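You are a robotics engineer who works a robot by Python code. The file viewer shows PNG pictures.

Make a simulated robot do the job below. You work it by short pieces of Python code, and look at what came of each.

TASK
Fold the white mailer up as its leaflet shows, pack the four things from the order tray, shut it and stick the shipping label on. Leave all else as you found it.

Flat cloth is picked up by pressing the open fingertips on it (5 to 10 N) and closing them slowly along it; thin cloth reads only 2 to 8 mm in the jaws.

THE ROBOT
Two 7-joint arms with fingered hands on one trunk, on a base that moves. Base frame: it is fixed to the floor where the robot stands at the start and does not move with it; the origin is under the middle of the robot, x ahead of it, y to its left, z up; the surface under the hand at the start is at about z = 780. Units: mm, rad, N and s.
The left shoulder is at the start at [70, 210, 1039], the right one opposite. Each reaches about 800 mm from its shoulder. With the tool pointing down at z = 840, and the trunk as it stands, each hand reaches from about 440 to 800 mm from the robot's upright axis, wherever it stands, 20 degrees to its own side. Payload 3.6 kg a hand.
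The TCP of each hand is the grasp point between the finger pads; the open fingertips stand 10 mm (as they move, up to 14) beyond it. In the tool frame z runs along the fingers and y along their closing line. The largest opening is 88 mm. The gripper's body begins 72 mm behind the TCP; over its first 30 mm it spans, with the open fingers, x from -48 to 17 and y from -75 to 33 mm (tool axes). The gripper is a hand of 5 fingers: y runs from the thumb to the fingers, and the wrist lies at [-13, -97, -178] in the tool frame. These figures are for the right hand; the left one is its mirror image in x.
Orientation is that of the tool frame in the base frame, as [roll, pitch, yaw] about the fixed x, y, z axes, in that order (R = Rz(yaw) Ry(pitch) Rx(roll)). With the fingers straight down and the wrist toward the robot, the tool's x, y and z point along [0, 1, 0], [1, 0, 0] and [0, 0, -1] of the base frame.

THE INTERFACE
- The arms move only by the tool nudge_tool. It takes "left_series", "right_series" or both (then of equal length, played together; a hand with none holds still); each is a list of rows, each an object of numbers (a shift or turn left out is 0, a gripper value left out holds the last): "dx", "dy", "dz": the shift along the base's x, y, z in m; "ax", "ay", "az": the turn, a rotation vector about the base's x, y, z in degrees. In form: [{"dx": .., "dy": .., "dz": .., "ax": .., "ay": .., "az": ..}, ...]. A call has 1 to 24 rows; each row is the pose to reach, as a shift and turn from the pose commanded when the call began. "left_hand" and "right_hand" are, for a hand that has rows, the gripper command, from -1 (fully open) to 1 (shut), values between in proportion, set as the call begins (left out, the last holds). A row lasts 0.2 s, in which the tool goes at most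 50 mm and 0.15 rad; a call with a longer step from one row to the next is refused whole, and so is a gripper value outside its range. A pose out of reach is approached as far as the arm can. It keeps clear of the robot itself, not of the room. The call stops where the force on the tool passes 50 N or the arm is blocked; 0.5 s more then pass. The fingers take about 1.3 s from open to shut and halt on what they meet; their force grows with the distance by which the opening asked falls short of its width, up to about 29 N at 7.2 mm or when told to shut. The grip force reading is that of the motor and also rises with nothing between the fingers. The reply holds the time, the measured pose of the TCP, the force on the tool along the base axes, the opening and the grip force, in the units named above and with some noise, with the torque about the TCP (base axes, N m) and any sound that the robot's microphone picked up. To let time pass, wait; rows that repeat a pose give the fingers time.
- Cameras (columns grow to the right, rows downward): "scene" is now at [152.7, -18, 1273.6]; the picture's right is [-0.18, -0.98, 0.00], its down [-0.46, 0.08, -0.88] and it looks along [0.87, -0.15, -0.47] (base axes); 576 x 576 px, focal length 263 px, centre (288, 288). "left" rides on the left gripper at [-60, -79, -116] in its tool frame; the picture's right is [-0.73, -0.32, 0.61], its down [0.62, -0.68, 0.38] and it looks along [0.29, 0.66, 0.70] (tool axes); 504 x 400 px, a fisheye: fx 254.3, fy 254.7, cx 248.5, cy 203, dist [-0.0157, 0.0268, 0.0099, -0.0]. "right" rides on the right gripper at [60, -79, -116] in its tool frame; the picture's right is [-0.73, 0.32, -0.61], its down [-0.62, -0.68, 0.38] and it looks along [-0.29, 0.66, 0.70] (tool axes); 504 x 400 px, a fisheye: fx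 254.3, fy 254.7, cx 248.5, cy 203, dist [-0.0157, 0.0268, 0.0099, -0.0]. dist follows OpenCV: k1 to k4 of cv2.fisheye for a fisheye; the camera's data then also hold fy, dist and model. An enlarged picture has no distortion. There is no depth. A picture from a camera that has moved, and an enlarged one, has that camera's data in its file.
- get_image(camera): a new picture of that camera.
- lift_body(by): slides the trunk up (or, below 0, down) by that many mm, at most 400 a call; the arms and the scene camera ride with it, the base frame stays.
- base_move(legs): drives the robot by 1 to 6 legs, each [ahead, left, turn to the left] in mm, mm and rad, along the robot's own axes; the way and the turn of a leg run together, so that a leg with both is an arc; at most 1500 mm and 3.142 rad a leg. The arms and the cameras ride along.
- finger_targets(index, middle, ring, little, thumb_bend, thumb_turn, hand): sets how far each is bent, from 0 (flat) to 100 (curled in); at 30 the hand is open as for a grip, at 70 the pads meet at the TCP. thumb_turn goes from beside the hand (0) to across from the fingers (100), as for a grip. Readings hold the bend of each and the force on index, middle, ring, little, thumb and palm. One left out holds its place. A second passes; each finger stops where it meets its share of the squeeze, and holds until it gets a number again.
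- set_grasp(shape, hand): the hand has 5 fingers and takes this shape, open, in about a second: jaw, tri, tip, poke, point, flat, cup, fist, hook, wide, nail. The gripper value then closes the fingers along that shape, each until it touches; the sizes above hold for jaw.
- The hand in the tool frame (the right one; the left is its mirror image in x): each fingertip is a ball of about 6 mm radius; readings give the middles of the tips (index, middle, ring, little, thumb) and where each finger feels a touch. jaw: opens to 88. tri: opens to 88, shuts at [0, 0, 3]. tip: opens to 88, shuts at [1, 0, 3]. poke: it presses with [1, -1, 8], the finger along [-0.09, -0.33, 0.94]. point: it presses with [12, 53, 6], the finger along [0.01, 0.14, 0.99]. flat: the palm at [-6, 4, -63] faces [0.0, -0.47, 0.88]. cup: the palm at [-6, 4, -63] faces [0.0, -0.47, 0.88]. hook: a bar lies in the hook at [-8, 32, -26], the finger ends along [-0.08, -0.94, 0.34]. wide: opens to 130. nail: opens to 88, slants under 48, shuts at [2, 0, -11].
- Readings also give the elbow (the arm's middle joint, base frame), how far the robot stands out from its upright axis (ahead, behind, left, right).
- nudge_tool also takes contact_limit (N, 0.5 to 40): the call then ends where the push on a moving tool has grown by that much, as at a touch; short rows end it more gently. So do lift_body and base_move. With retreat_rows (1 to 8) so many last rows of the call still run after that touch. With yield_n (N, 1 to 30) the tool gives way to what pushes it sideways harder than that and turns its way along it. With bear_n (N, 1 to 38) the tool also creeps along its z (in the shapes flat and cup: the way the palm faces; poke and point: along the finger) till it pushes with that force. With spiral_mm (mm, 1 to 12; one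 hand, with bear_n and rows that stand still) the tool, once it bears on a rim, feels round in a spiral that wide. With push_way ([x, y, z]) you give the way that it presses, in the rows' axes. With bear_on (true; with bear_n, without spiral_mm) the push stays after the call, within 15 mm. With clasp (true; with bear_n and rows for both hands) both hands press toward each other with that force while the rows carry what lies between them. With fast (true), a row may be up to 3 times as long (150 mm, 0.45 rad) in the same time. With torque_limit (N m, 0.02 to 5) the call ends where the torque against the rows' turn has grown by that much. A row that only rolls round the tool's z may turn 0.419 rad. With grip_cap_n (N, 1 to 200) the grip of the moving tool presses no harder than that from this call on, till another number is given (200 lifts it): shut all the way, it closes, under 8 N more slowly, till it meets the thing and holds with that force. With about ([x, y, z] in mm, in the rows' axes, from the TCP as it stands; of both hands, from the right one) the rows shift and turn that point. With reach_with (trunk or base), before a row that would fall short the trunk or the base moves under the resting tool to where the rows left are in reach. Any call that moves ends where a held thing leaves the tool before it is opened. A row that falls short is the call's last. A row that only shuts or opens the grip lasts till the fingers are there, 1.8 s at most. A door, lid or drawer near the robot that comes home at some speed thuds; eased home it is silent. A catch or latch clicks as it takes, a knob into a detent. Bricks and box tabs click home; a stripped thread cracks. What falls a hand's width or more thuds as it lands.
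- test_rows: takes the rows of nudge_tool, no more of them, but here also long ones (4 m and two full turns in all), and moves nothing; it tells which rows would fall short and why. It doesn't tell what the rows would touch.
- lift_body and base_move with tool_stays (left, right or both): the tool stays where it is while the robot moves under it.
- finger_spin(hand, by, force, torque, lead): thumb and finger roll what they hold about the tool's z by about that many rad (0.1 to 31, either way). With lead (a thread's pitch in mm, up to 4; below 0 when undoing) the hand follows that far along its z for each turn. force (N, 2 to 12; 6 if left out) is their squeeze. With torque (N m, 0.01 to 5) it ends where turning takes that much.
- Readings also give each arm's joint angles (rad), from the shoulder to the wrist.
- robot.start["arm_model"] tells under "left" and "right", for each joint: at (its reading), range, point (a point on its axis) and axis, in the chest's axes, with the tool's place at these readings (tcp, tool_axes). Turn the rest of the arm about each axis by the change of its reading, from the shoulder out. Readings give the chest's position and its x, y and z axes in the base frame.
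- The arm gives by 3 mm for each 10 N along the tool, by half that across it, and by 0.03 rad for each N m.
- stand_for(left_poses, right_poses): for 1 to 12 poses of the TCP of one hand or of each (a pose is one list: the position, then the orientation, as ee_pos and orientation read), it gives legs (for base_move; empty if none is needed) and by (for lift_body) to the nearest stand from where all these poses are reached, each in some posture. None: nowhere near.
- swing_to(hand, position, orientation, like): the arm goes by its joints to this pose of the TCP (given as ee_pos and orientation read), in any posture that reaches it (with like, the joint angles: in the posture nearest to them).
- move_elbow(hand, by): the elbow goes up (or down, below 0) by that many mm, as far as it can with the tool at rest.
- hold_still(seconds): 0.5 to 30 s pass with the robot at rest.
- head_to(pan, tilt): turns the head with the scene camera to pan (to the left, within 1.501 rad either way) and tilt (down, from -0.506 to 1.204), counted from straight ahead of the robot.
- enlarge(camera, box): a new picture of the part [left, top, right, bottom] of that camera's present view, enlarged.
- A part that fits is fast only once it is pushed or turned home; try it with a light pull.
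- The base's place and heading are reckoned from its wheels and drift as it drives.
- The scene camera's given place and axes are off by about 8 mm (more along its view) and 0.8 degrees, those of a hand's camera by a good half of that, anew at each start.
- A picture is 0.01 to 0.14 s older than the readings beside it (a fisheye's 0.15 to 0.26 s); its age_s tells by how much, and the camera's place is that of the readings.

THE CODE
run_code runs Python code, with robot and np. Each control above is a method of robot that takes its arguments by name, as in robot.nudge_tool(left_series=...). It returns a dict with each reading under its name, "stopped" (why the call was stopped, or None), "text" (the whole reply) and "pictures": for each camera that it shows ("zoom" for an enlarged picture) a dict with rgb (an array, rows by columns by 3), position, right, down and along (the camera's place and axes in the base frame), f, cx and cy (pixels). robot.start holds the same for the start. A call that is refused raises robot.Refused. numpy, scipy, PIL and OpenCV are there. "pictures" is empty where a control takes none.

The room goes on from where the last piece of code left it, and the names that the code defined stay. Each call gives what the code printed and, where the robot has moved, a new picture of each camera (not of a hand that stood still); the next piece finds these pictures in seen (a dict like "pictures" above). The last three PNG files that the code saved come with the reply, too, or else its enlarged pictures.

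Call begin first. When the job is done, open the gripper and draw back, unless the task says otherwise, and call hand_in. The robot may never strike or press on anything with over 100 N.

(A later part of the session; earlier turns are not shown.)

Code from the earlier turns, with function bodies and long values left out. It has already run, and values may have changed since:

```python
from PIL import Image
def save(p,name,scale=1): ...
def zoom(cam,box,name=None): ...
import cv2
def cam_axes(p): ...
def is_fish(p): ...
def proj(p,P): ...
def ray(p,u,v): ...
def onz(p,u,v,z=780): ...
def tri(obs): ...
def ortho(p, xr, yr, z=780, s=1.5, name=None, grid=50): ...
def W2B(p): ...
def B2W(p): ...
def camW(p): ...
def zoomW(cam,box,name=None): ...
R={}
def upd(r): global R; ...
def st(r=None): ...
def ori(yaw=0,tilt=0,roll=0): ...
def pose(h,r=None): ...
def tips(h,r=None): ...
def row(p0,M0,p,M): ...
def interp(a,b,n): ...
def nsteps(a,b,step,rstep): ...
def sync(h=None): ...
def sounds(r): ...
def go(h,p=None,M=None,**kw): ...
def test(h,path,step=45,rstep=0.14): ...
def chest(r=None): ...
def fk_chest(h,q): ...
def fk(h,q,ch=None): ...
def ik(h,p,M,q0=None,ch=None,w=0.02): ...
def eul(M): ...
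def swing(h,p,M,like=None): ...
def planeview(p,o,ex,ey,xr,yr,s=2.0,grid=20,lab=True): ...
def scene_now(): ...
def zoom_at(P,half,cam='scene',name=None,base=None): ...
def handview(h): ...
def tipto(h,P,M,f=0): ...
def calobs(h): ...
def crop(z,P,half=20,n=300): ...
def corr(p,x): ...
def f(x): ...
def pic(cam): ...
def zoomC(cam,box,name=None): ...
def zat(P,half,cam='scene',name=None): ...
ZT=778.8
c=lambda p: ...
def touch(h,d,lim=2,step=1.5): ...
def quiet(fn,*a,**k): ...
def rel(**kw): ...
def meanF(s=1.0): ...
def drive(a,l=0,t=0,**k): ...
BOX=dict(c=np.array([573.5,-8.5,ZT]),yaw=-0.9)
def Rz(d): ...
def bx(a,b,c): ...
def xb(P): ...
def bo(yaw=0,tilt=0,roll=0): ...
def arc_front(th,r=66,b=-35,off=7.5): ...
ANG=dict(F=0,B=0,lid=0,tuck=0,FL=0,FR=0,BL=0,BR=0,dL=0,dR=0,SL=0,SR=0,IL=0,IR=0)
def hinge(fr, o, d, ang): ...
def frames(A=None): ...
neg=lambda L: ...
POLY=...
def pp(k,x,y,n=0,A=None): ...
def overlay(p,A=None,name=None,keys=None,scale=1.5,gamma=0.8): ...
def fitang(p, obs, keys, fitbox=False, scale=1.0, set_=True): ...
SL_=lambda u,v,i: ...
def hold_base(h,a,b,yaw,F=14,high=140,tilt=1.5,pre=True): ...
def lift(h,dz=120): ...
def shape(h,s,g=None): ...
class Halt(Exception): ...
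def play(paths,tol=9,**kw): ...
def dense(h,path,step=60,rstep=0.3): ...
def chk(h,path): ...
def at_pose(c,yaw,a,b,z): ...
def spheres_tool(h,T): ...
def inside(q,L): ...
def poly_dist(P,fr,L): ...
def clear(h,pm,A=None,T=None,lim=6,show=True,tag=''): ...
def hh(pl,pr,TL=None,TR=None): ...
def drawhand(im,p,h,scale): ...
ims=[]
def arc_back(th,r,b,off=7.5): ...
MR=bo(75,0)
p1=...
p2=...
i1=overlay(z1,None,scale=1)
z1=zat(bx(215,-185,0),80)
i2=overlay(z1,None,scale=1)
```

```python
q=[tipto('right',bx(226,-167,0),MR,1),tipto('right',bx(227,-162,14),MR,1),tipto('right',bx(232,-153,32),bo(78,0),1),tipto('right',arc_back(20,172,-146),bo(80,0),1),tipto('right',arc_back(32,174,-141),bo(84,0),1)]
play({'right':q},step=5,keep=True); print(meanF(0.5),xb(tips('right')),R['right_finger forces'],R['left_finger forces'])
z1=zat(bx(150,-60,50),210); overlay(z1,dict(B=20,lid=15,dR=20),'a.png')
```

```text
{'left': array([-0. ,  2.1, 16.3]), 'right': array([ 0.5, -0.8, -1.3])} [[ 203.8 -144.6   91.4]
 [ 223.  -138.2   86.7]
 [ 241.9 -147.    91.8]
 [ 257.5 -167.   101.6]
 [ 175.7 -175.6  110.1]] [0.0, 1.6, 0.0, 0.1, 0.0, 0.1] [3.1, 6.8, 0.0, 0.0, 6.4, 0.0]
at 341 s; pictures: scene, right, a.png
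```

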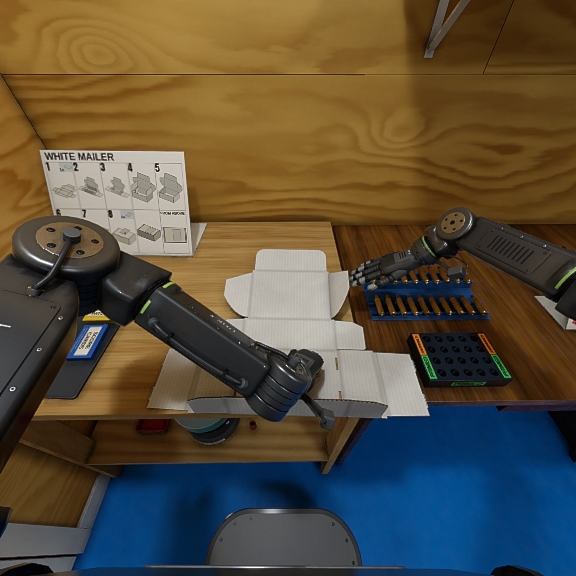

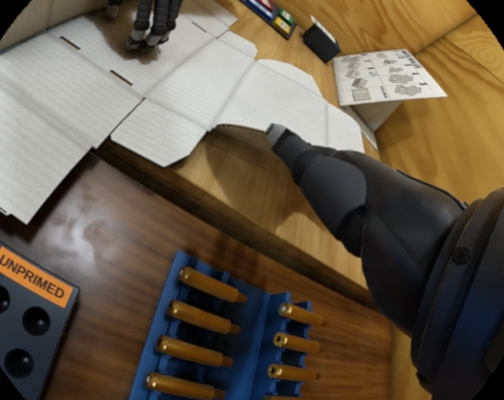

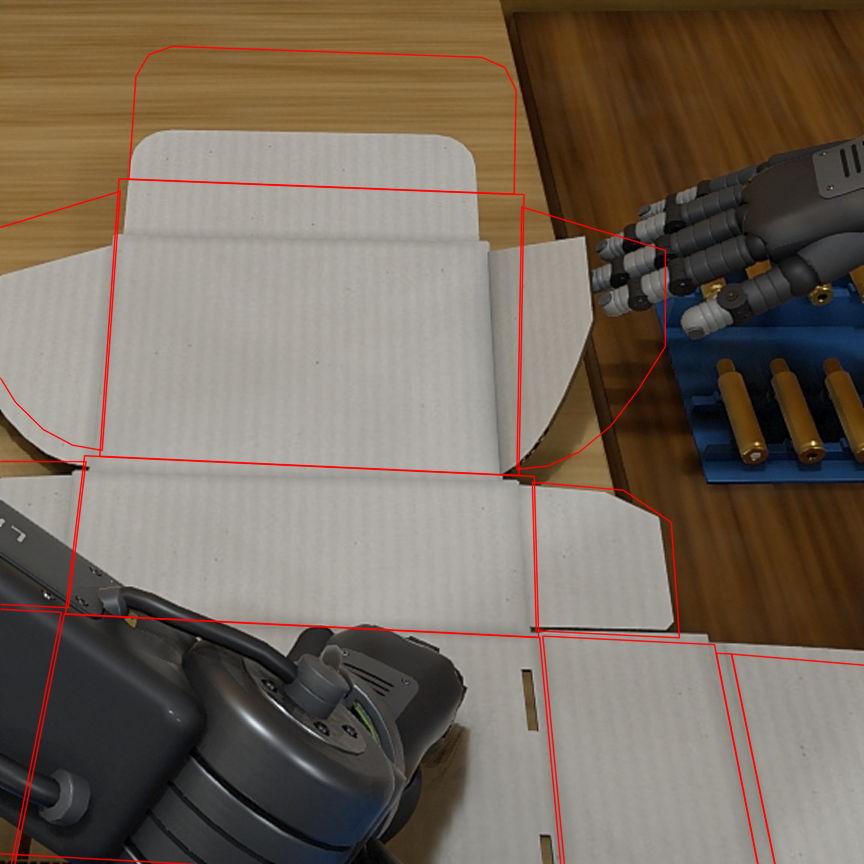

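```python
fitang(z1,[SL_(530,700,3),('SR',79,73.5,708,636),('lid',141.5,-103,488,242),('lid',141.5,103,114,234),('B',78,-110.5,518,481),('B',78,110.5,72,470),('dR',70,63,593,318),('dR',70,110,585,238)],['B','lid','dR'],fitbox=True,scale=1.5)
BOX['yaw']=float(BOX['yaw'])
rel(left=[0,0,-3],quiet=True); print(meanF(0.5))
MR=bo(82,10)
q=[tipto('right',bx(228,-148,50),MR,1),tipto('right',bx(232,-132,20),MR,1),tipto('right',bx(234,-116,11),MR,1),tipto('right',bx(235,-100,9),MR,1),tipto('right',bx(235,-86,10),MR,1)]
print(chk('right',q))
for x in q: clear('right',x,dict(B=3,lid=3,dR=30))
play({'right':q[:3]},step=6); print(meanF(0.5),xb(tips('right'))[1],R['right_finger forces'])
z1=zat(bx(150,-60,50),210); overlay(z1,dict(B=3,lid=3,dR=30),'a.png')
```

```text
{'B': 10.4, 'lid': 4.8, 'dR': 54.6} {'c': array([517.9,  -5.8, 778.8]), 'yaw': np.float64(-0.9527795250363269)} res [ 0.1  0.5 -2.  -0.2 -0.   0.1  0.4  0.2 -0.4  0.6  1.3  1.   0.5 -0.4  0.3 -1.3]
{'left': array([-0.3,  2.5, 24.9]), 'right': array([ 1. , -1.4, -0.8])}
True
 right dR/ring:-5 dR/middle:1 dR/index:1
 right dR/indexP:-7 dR/index:-7 dR/ringP:1 dR/ring:1 dR/middleP:1 dR/middle:1
 right dR/indexP:-8 dR/index:-8 dR/littleP:0 dR/little:0 dR/middleP:0 dR/ringP:1 dR/ring:1 dR/middle:1 table/middle:5 dR/thumb:6 lid/middle:6
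 right dR/indexP:-8 dR/index:-8 dR/middleP:-6 dR/littleP:-6 dR/little:-6 dR/ringP:-6 dR/ring:-6 dR/middle:-5 lid/middle:-4 lid/index:-4 dR/palm:-1 dR/thumb:-1 lid/ring:3 table/middle:3 table/ring:4 table/index:5
 right dR/palm:-13 dR/thumb:-8 dR/littleP:-8 dR/little:-8 dR/ring:-7 lid/ring:-7 lid/middle:-7 lid/index:-7 dR/ringP:-6 dR/indexP:-5 dR/middleP:-5 dR/middle:-4 dR/index:-1 table/middle:4 table/ring:5 table/index:6 dR/thumbP:6
{'left': array([-0. ,  1.6, 24. ]), 'right': array([-0.3, -0.2,  1.4])} [ 233.2 -117.9   11.5] [0.0, 0.2, 1.1, 0.2, 0.0, 0.0]
at 348 s; pictures: scene, right, a.png
```

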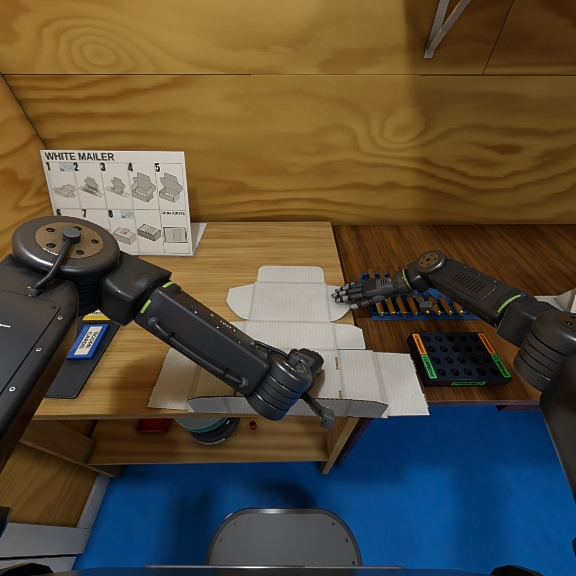

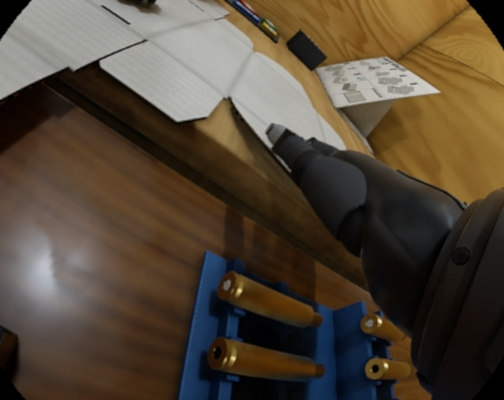

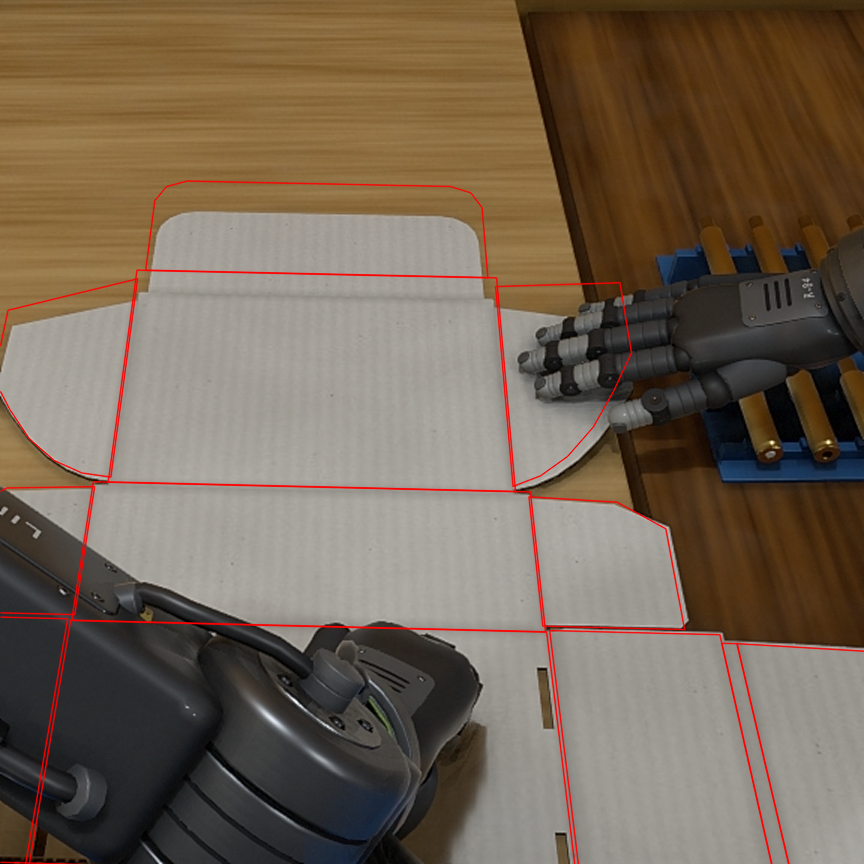

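```python
play({'right':[tipto('right',bx(232,-125,60),MR,1),tipto('right',bx(228,-200,60),MR,1)]},step=15)
z1=zat(bx(170,-100,20),150); overlay(z1,dict(B=0,lid=0,dR=0),'a.png')
z2=zat(bx(220,-130,10),110,'right'); overlay(z2,dict(B=0,lid=0,dR=0),'b.png')
```

```text
at 350 s; pictures: scene, right, a.png, b.png
```

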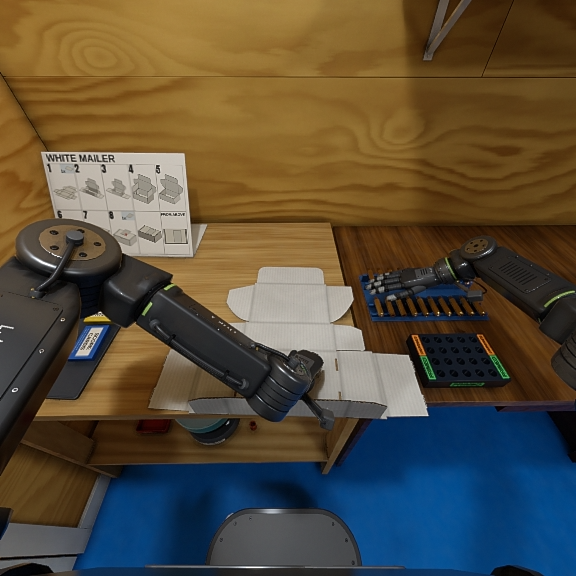

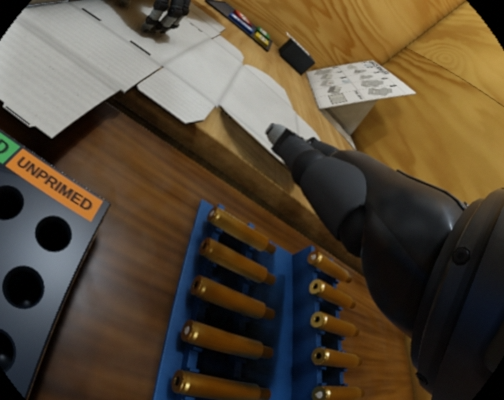

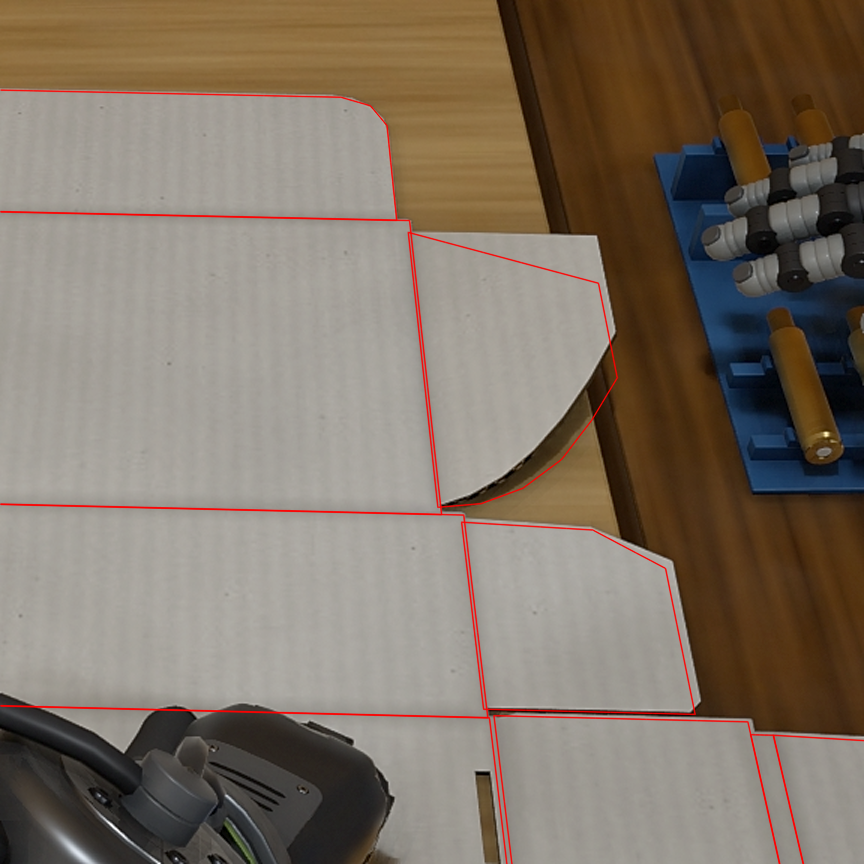

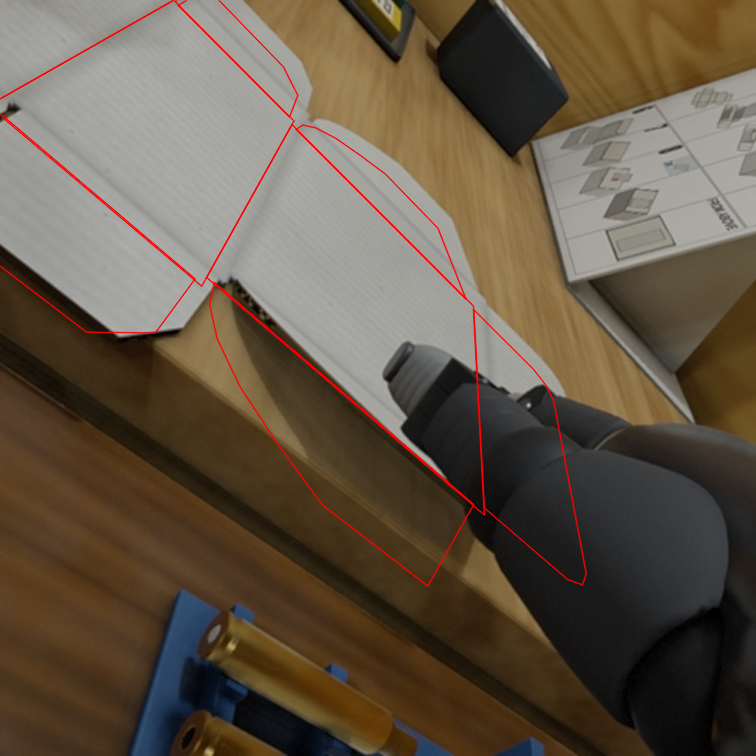

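```python
fitang(z1,[('dR',70,63,615,333),('dR',70,110,597,236)],['dR'],scale=1.5); ANG.update(B=0,lid=0)
MR=bo(84,15)
q=[tipto('right',bx(236,-186,45),MR,1),tipto('right',bx(236,-182,9),MR,1),tipto('right',bx(236,-140,8),MR,1),tipto('right',bx(236,-112,8),MR,1)]
print(chk('right',q))
play({'right':q[:3]},step=10); print(xb(tips('right')),R['right_finger forces'])
play({'right':q[3:]},step=4,contact_limit=4,keep=True); print(meanF(0.5),xb(tips('right'))[1],R['right_finger forces'])
z1=zat(bx(170,-100,20),150); overlay(z1,None,'a.png')
```

```text
{'dR': -13.6} {'c': array([517.9,  -5.8, 778.8]), 'yaw': -0.9527795250363269} res [ 1.2  5.7  3.4 -0.9]
right hand would fall short: row 2 (row 2: joint 5, 6 at its end (1 is at the shoulder); short by 9.0 mm and 0.0 rad; another posture of the arm reaches the last pose; with reach_with the robot looks for a place from which the rows are in reach)
False
  right off by 45.9 mm 0.6 deg
['right hand out of reach, approached as far as the arm can: row 7 (row 7: joint 5, 6 at its end (1 is at the shoulder); short by 9.0 mm and 0.0 rad)']
Traceback (most recent call last):
  File "code50", line 5, in <module>
    play({'right':q[:3]},step=10); print(xb(tips('right')),R['right_finger forces'])
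    ~~~~^^^^^^^^^^^^^^^^^^^^^^^^^
  File "code39", line 11, in play
    print([l for l in r['text'].split('\n') if 'short' in l]); sync(h); raise Halt(f'{h} off by {e:.1f}')
                                                                        ^^^^^^^^^^^^^^^^^^^^^^^^^^^^^^^^^
Halt: right off by 45.9
at 353 s; pictures: scene, right
```

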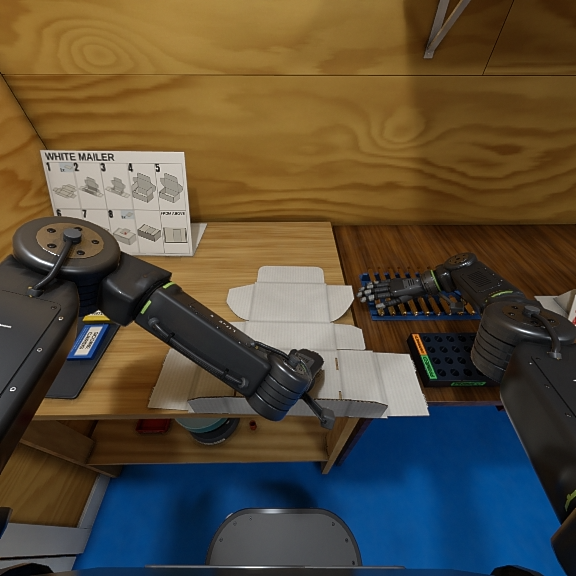

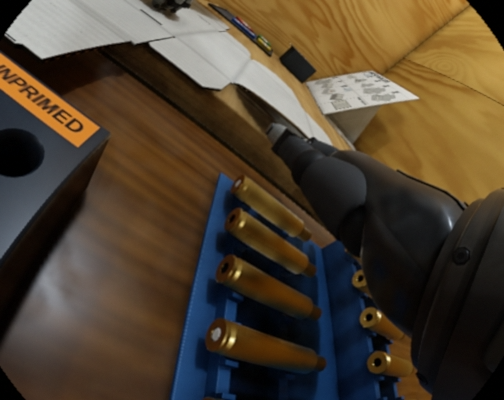

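```python
ANG.update(B=0,lid=0,dR=20); fitang(z1,[('dR',70,63,615,333),('dR',70,110,597,236)],['dR'],scale=1.5)
print(R['right_joint angles'],xb(tips('right'))[1],B2W(R['right_elbow']),chest()[0])
def do(h,path,**kw):
    if not chk(h,path): raise Halt('not in reach')
    return play({h:path},**kw)
for y,t in((70,15),(70,10),(60,15),(65,12)):
    MR=bo(y,t)
    q=[tipto('right',bx(232,-184,25),MR,1),tipto('right',bx(232,-182,9),MR,1),tipto('right',bx(234,-140,8),MR,1),tipto('right',bx(236,-85,8),MR,1)]
    print(y,t,chk('right',q)); print(np.round(ik('right',*q[1])[0],2).tolist(),np.round(ik('right',*q[3])[0],2).tolist())
```

```text
{'dR': 20.5} {'c': array([517.9,  -5.8, 778.8]), 'yaw': -0.9527795250363269} res [ 0.7 -0.5  0.2  0.3]
[1.204, 0.471, -1.602, 0.244, 2.592, -1.429, -1.934] [ 234.9 -184.1   17.9] [ 467.8 -320.2 1008.6] [ 128.5    0.7 1110.9]
70 15 True
[1.17, 0.84, -1.63, 0.98, 2.6, -0.89, -1.64] [1.23, 0.73, -1.73, 1.14, 2.55, -0.66, -1.47]
70 10 True
[1.25, 0.85, -1.7, 1.04, 2.51, -0.86, -1.52] [1.32, 0.73, -1.82, 1.18, 2.47, -0.65, -1.34]
60 15 True
[1.2, 0.95, -1.72, 1.25, 2.6, -0.6, -1.49] [1.34, 0.8, -1.94, 1.37, 2.64, -0.35, -1.36]
65 12 True
[1.23, 0.91, -1.72, 1.15, 2.53, -0.73, -1.48] [1.34, 0.77, -1.89, 1.28, 2.52, -0.5, -1.31]
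at 353 s; pictures: scene
```

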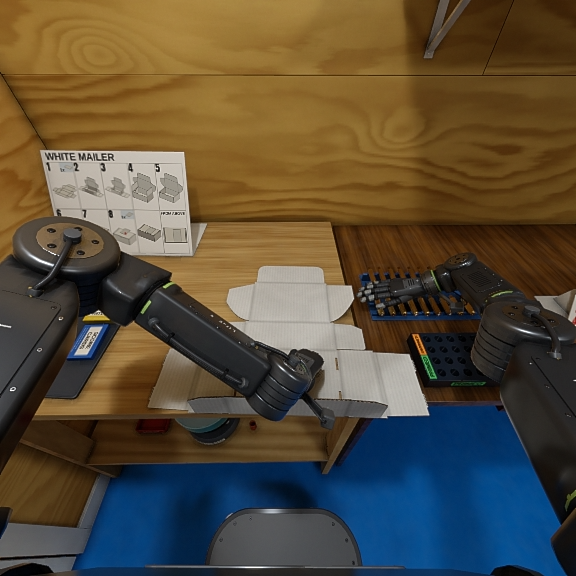

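```python
MR=bo(72,12,-6)
q=[tipto('right',bx(240,-188,22),MR,1),tipto('right',bx(242,-184,10),MR,1),tipto('right',bx(243,-152,10),MR,1),tipto('right',bx(244,-136,17),MR,1),tipto('right',bx(245,-118,16),MR,1),tipto('right',bx(245,-100,12),MR,1),tipto('right',bx(245,-84,14),MR,1)]
print(chk('right',q))
do('right',q[:3],step=8); print(xb(tips('right')),R['right_finger forces'])
do('right',q[3:5],step=4,contact_limit=4,keep=True); print(meanF(0.5),xb(tips('right'))[1],R['right_finger forces'])
z1=zat(bx(170,-100,20),150); overlay(z1,None,'a.png')
```

```text
True
[[ 220.6 -152.4   10.9]
 [ 241.8 -151.2    9.9]
 [ 256.5 -164.8   14.5]
 [ 265.9 -189.9   21.1]
 [ 184.5 -179.8   18.8]] [0.0, 0.0, 0.0, 0.0, 0.0, 0.0]
{'left': array([-0.5,  2.4, 23.9]), 'right': array([-0.2, -1.4, -0.5])} [ 245.6 -118.3   14.3] [0.4, 0.9, 0.0, 0.0, 0.0, 0.0]
at 358 s; pictures: scene, right, a.png
```

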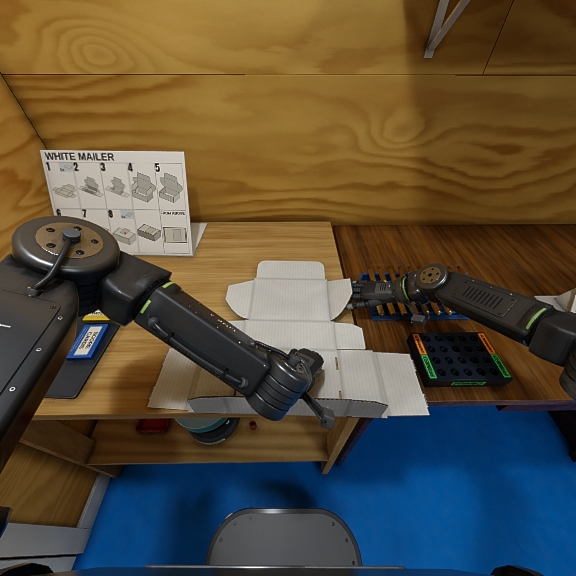

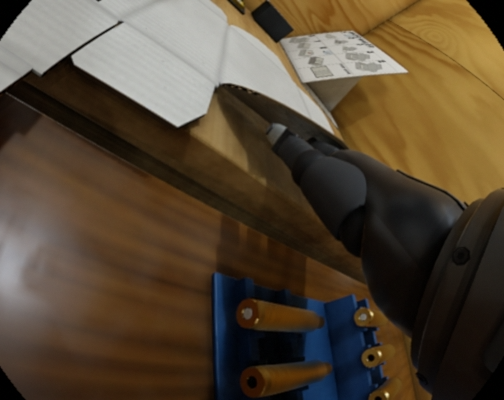

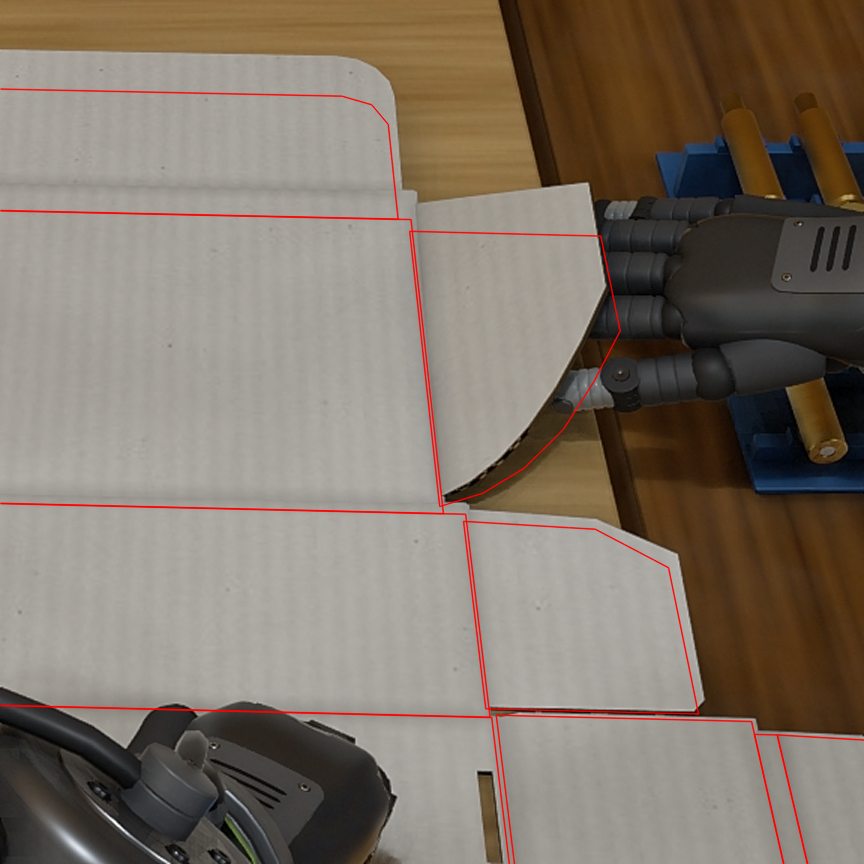

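```python
do('right',q[5:],step=4,contact_limit=4,keep=True); print(meanF(0.5),xb(tips('right'))[1],R['right_finger forces'])
def need(h,pm,key,A,lo=0,hi=130):
    for a in range(lo,hi,3):
        o=clear(h,pm,{**A,key:a},lim=0,show=False)
        if not any(k==key for k,n in o): return a
def lidpath(specs):
    out=[]
    for B,lid,y,t,ro,b in specs:
        A=dict(B=B,lid=lid); M=bo(y,t,ro); off=7.5
        for it in range(3):
            pm=tipto('right',pp('lid',88,b,-off,A),M,1); o=clear('right',pm,A,lim=50,show=False)
            off-=min(v for (k,n),v in o.items() if k=='lid')
        pm=tipto('right',pp('lid',88,b,-off,A),M,1); out.append(pm)
        o=clear('right',pm,{**A,'dR':0},lim=0,show=False)
        print(B,round(off),'dR',need('right',pm,'dR',A),[k for k in o if k[0] not in('dR',)],xb(pp('lid',88,b,-off,A)))
    return out
p2=lidpath([(8,5,74,12,-8,-82),(18,10,78,12,-12,-80),(32,15,82,10,-16,-78),(48,17,86,8,-20,-76),(64,18,90,5,-20,-76),(80,18,95,5,-15,-76),(92,18,100,5,-10,-76)])
print(chk('right',p2))
z1=zat(bx(170,-100,20),150); overlay(z1,None,'a.png')
```

```text
{'left': array([-0.5,  1.8, 24. ]), 'right': array([ 1.1, -0.9, -1.1])} [244.  -83.2  12.7] [0.0, 0.8, 0.1, 0.0, 0.2, 0.6]
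8 30 dR None [('lid', 'indexP'), ('lid', 'index'), ('table', 'index'), ('table', 'middle')] [242.4 -82.    3.1]
18 30 dR None [('lid', 'indexP'), ('lid', 'index')] [238.8 -80.   40.1]
32 29 dR None [('lid', 'indexP'), ('lid', 'index')] [220.2 -78.   87.3]
48 28 dR None [('lid', 'indexP'), ('lid', 'index')] [187.1 -76.  127.6]
64 26 dR None [('lid', 'indexP'), ('lid', 'index')] [144.9 -76.  155.1]
80 9 dR None [('lid', 'middleP'), ('lid', 'middle')] [ 83.1 -76.  166.7]
92 24 dR 39 [] [ 62.7 -76.  170.4]
True
at 361 s; pictures: scene, right, a.png
```

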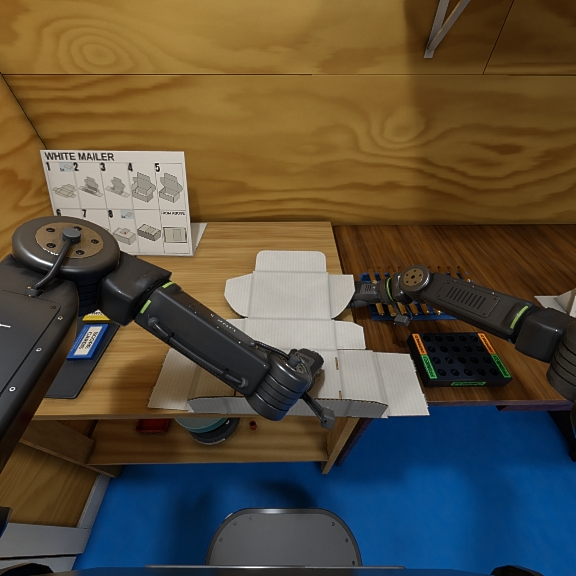

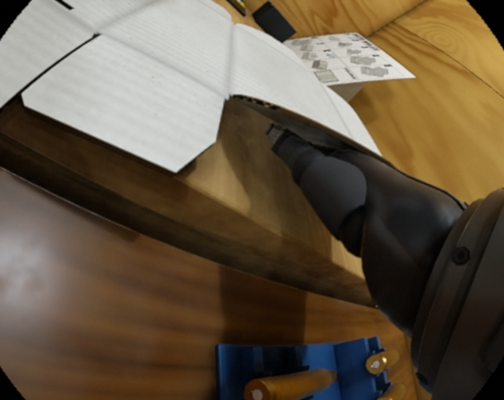

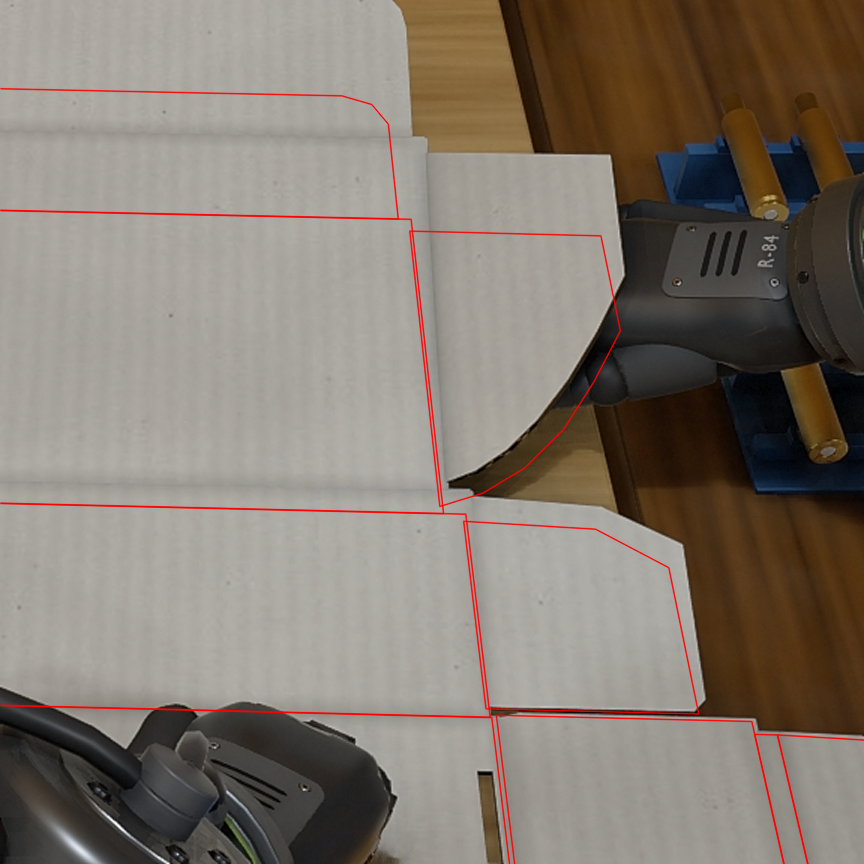

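```python
def lidpose(B,lid,y,t,ro,b,x=88,off=22): return tipto('right',pp('lid',x,b,-off,dict(B=B,lid=lid)),bo(y,t,ro),1)
p2=[lidpose(*s) for s in[(12,7,74,12,-8,-82),(20,10,78,12,-12,-80),(32,15,82,10,-16,-78),(48,17,86,8,-20,-76),(64,17,90,5,-20,-76,80),(80,14,95,5,-15,-76,62),(92,10,100,5,-10,-76,45)]]
do('right',p2[:4],step=10,keep=True); print(meanF(0.5),xb(tips('right'))[1],R['right_finger forces'])
z1=zat(bx(100,-30,100),230); overlay(z1,dict(B=48,lid=17,dR=40),'a.png')
```

```text
{'left': array([ 0.3,  2.4, 24.7]), 'right': array([ 1.6, -1. , -0.9])} [181.2 -75.2 128.3] [0.0, 0.0, 0.1, 0.0, 2.0, 0.0]
at 366 s; pictures: scene, right, a.png
```

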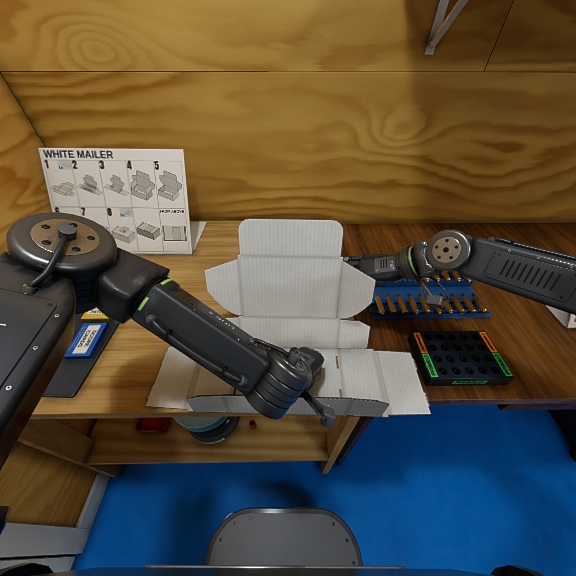

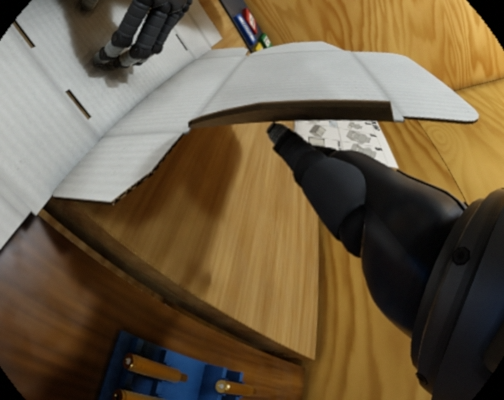

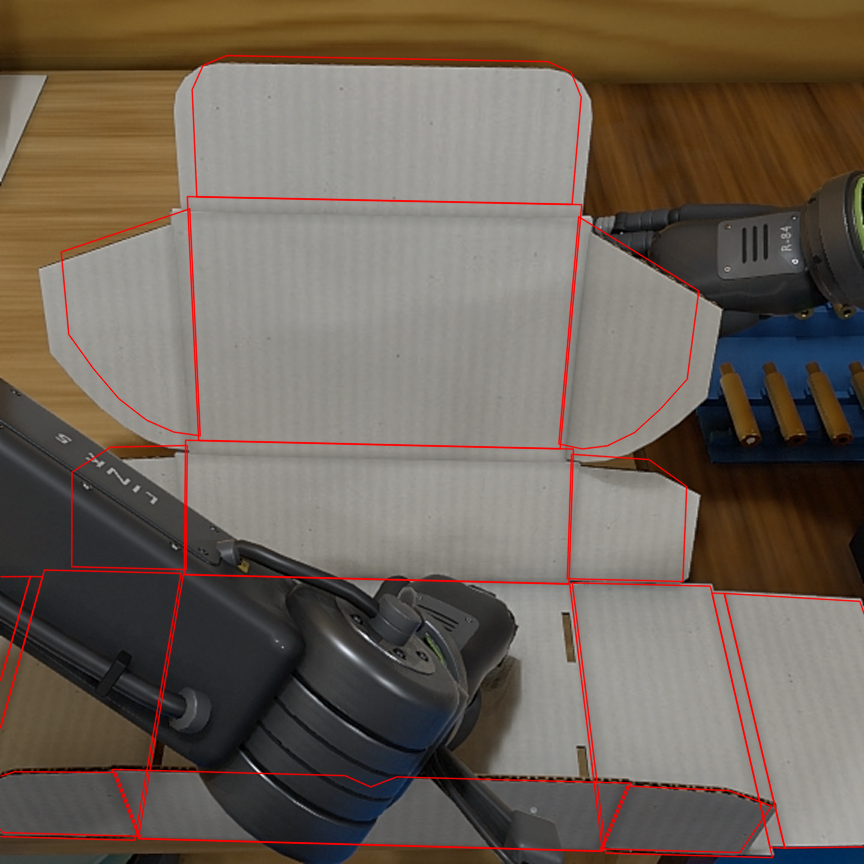

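```python
do('right',p2[4:6],step=10,keep=True); print(meanF(0.5),xb(tips('right'))[1],R['right_finger forces'])
z1=zat(bx(70,-30,130),260); overlay(z1,dict(B=94,lid=14,dR=40),'a.png')
do('right',[p2[4],p2[3],lidpose(35,5,84,8,-15,-90)],step=12,keep=True)
do('right',[tipto('right',bx(225,-215,110),bo(80,5,0),1)],step=20)
z2=zat(bx(70,-30,130),260); overlay(z2,dict(B=60,lid=0,dR=20),'b.png')
```

```text
{'left': array([-0.2,  2.1, 24.1]), 'right': array([ 1.1, -0.7,  0.1])} [103.  -75.6 143.4] [0.0, 0.1, 0.0, 0.0, 1.5, 0.0]
at 374 s; pictures: scene, right, a.png, b.png
```

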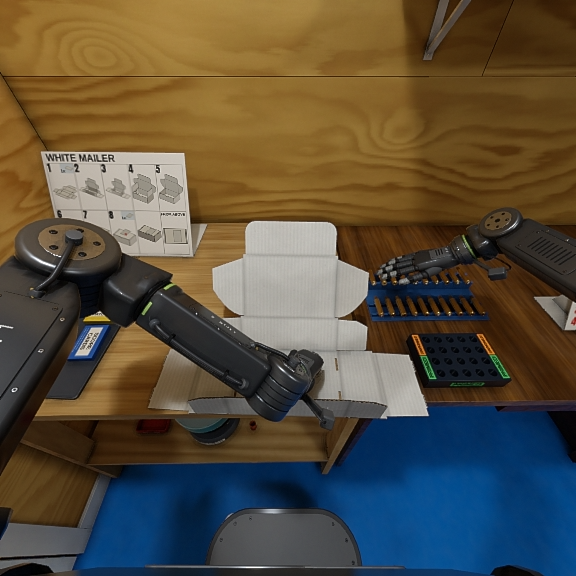

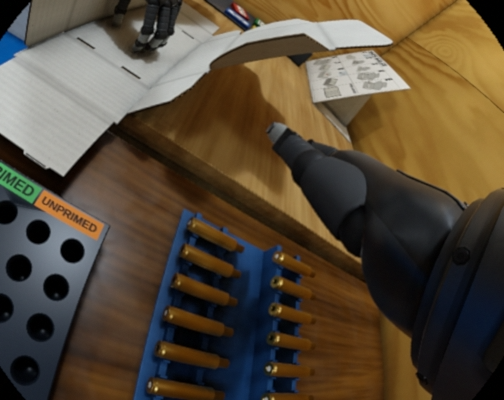

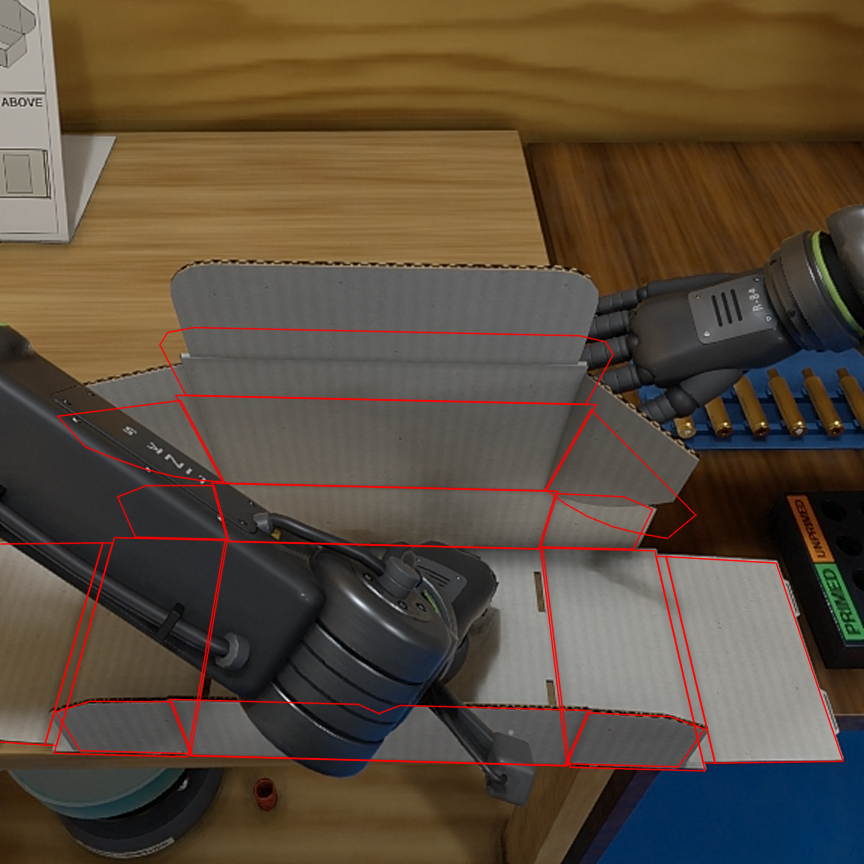

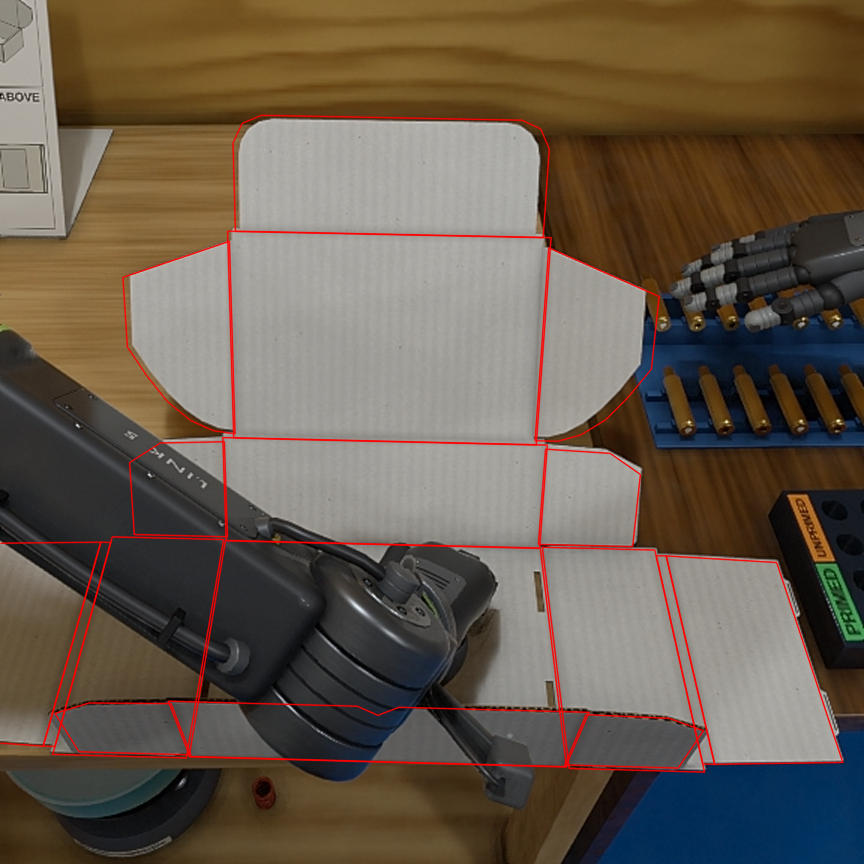

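```python
ANG.update(B=57,lid=0,dR=33)
def lidpose0(B,lid,y,t,ro,b,x,off): return tipto('right',pp('lid',x,b,-off,dict(B=B,lid=lid)),bo(y,t,ro),0)
S=[(57,0,86,6,-15,-190,65,45),(57,0,86,6,-15,-88,65,40),(72,2,90,5,-12,-86,60,24),(88,3,96,5,-8,-85,50,15),(102,3,100,5,-3,-85,42,9),(113,3,103,5,0,-85,38,7.5),(122,3,103,5,0,-85,35,7.5)]
p3=[lidpose0(*s) for s in S]
for s,q in zip(S,p3): clear('right',q,dict(B=s[0],lid=s[1],dR=40),tag=s[0],lim=3); 
for B in(113,122): clear('left',pose('left'),dict(B=B,lid=3),tag=B,lim=3)
print(chk('right',p3),hh(pose('left'),p3[-1]))
```

```text
57 right clear
57 right clear
72 right dR/thumb:0
88 right dR/thumb:-0
102 right lid/index:2 dR/thumb:3
113 right lid/index:-0
122 right lid/index:0
113 left base/thumb:0 base/middle:0 base/index:1 lid/littleP:2 lid/palm:3
122 left tuck/wrist:-21 lid/palm:-13 lid/littleP:-9 lid/ringP:-9 lid/wrist:-8 lid/ring_:-7 lid/middleP:-6 B/littleP:-5 B/ringP:-4 B/middleP:0 lid/indexP:0 base/thumb:0 base/middle:0 B/little:1 base/index:1 B/ring:1
True (19, 'indexP', 'middle')
at 374 s; pictures: scene
```

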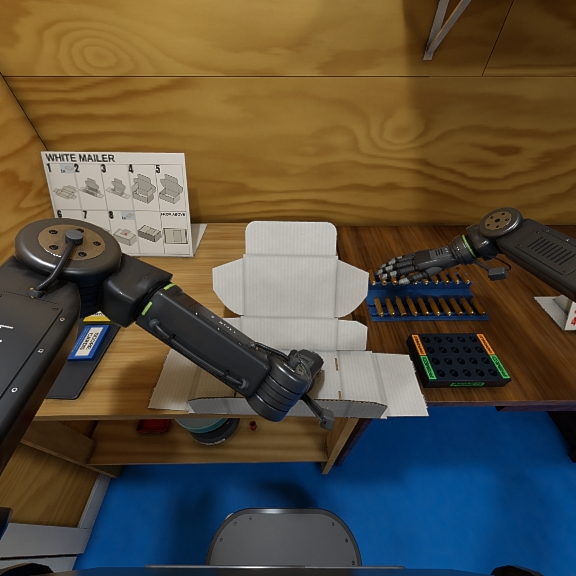

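```python
rel(left=[0,0,25])
play({'left':[pose('left')]},grip={'left':0.25},hold=7); print(R['left_grip_width'],R['left_fingertips'])
for a0,y,t in((-30,-10,0),(-27,-10,0),(-33,-10,0),(-30,-15,0),(-25,-10,3)):
    pm=(bx(a0,-45,13),bo(y,t)); clear('left',pm,dict(B=123,lid=3),lim=8,tag=(a0,y,t)); print(chk('left',[pm]))
```

```text
34.0 [[-4.9, 22.2, 2.5], [10.1, 21.6, 3.4], [22.2, 23.6, 1.0], [36.2, 23.1, -10.5], [-0.2, -22.6, 1.9]]
(-30, -10, 0) left F/thumbP:-9 F/thumb:-7 tuck/wrist:-2 base/middle:1 base/thumb:1 base/index:2 base/ring:3 lid/palm:4 table/middle:4 table/thumb:4 lid/littleP:4 lid/ringP:4 table/index:4 lid/middleP:6 table/ring:6
True
(-27, -10, 0) left F/thumbP:-6 tuck/wrist:-5 F/thumb:-4 base/middle:1 base/thumb:1 lid/palm:1 base/index:2 lid/littleP:2 lid/ringP:2 base/ring:3 lid/middleP:3 table/middle:4 table/thumb:4 table/index:4 lid/ring_:6 table/ring:6 lid/indexP:7 tuck/ring_:7
True
(-33, -10, 0) left F/thumbP:-11 F/thumb:-9 tuck/wrist:0 base/middle:1 base/thumb:1 base/index:2 base/ring:3 table/middle:4 table/thumb:4 table/index:4 table/ring:6 lid/palm:6 lid/littleP:7 lid/ringP:7 lid/middleP:8
True
(-30, -15, 0) left F/thumbP:-9 F/thumb:-7 tuck/wrist:-5 base/middle:1 base/thumb:1 base/index:2 lid/palm:2 lid/littleP:2 base/ring:3 lid/ringP:3 table/middle:4 table/thumb:4 table/index:4 lid/middleP:5 table/ring:6 lid/ring_:7 tuck/ring_:8
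True
(-25, -10, 3) left F/thumbP:-7 F/thumb:-5 base/thumb:-0 base/middle:2 lid/palm:2 lid/ringP:2 lid/littleP:2 base/index:3 table/thumb:3 lid/middleP:3 tuck/wrist:4 base/ring:4 table/middle:5 table/index:6 table/ring:7 lid/indexP:7
True
at 377 s; pictures: scene, left
```

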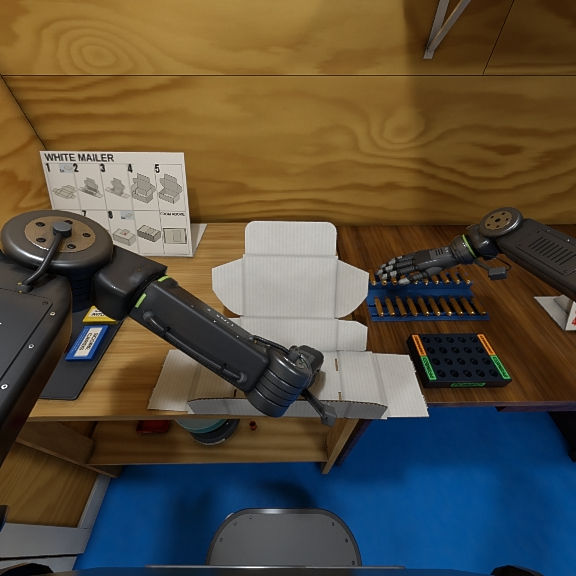

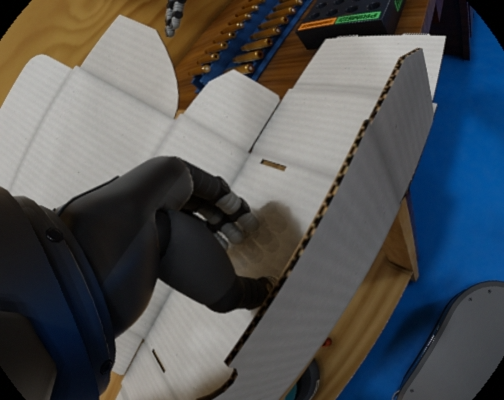

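```python
play({'left':[(bx(-29,-45,30),bo(-10,-0.5))]},step=10)
hold_base('left',-29,-45,-10,F=20,tilt=-0.5,pre=False)
do('right',p3[:2],step=20); do('right',p3[2:6],step=10,keep=True,hold=1)
print(meanF(0.5),xb(tips('right'))[0],R['right_finger forces'],R['left_finger forces'])
z1=zat(bx(20,-30,130),260); overlay(z1,dict(B=113,lid=3,dR=40),'a.png')
z2=zat(bx(40,-110,70),130,'right'); overlay(z2,dict(B=113,lid=3,dR=40),'b.png')
```

```text
hold left [ 2.5  0.8 17.4] [9.9, 3.6, 0.1, 0.1, 4.5, 0.0] [[-7.0, -51.0, 10.0], [-5.0, -39.0, 11.0], [-48.0, -40.0, 11.0]]
{'left': array([-0. , -0.8, 18.8]), 'right': array([ 4.4, -0.1,  3.5])} [ 36.4 -84.1 112.1] [4.5, 0.0, 0.0, 0.0, 1.4, 0.0] [10.9, 4.3, 0.0, 0.1, 4.0, 0.1]
at 392 s; pictures: scene, right, left, a.png, b.png
```

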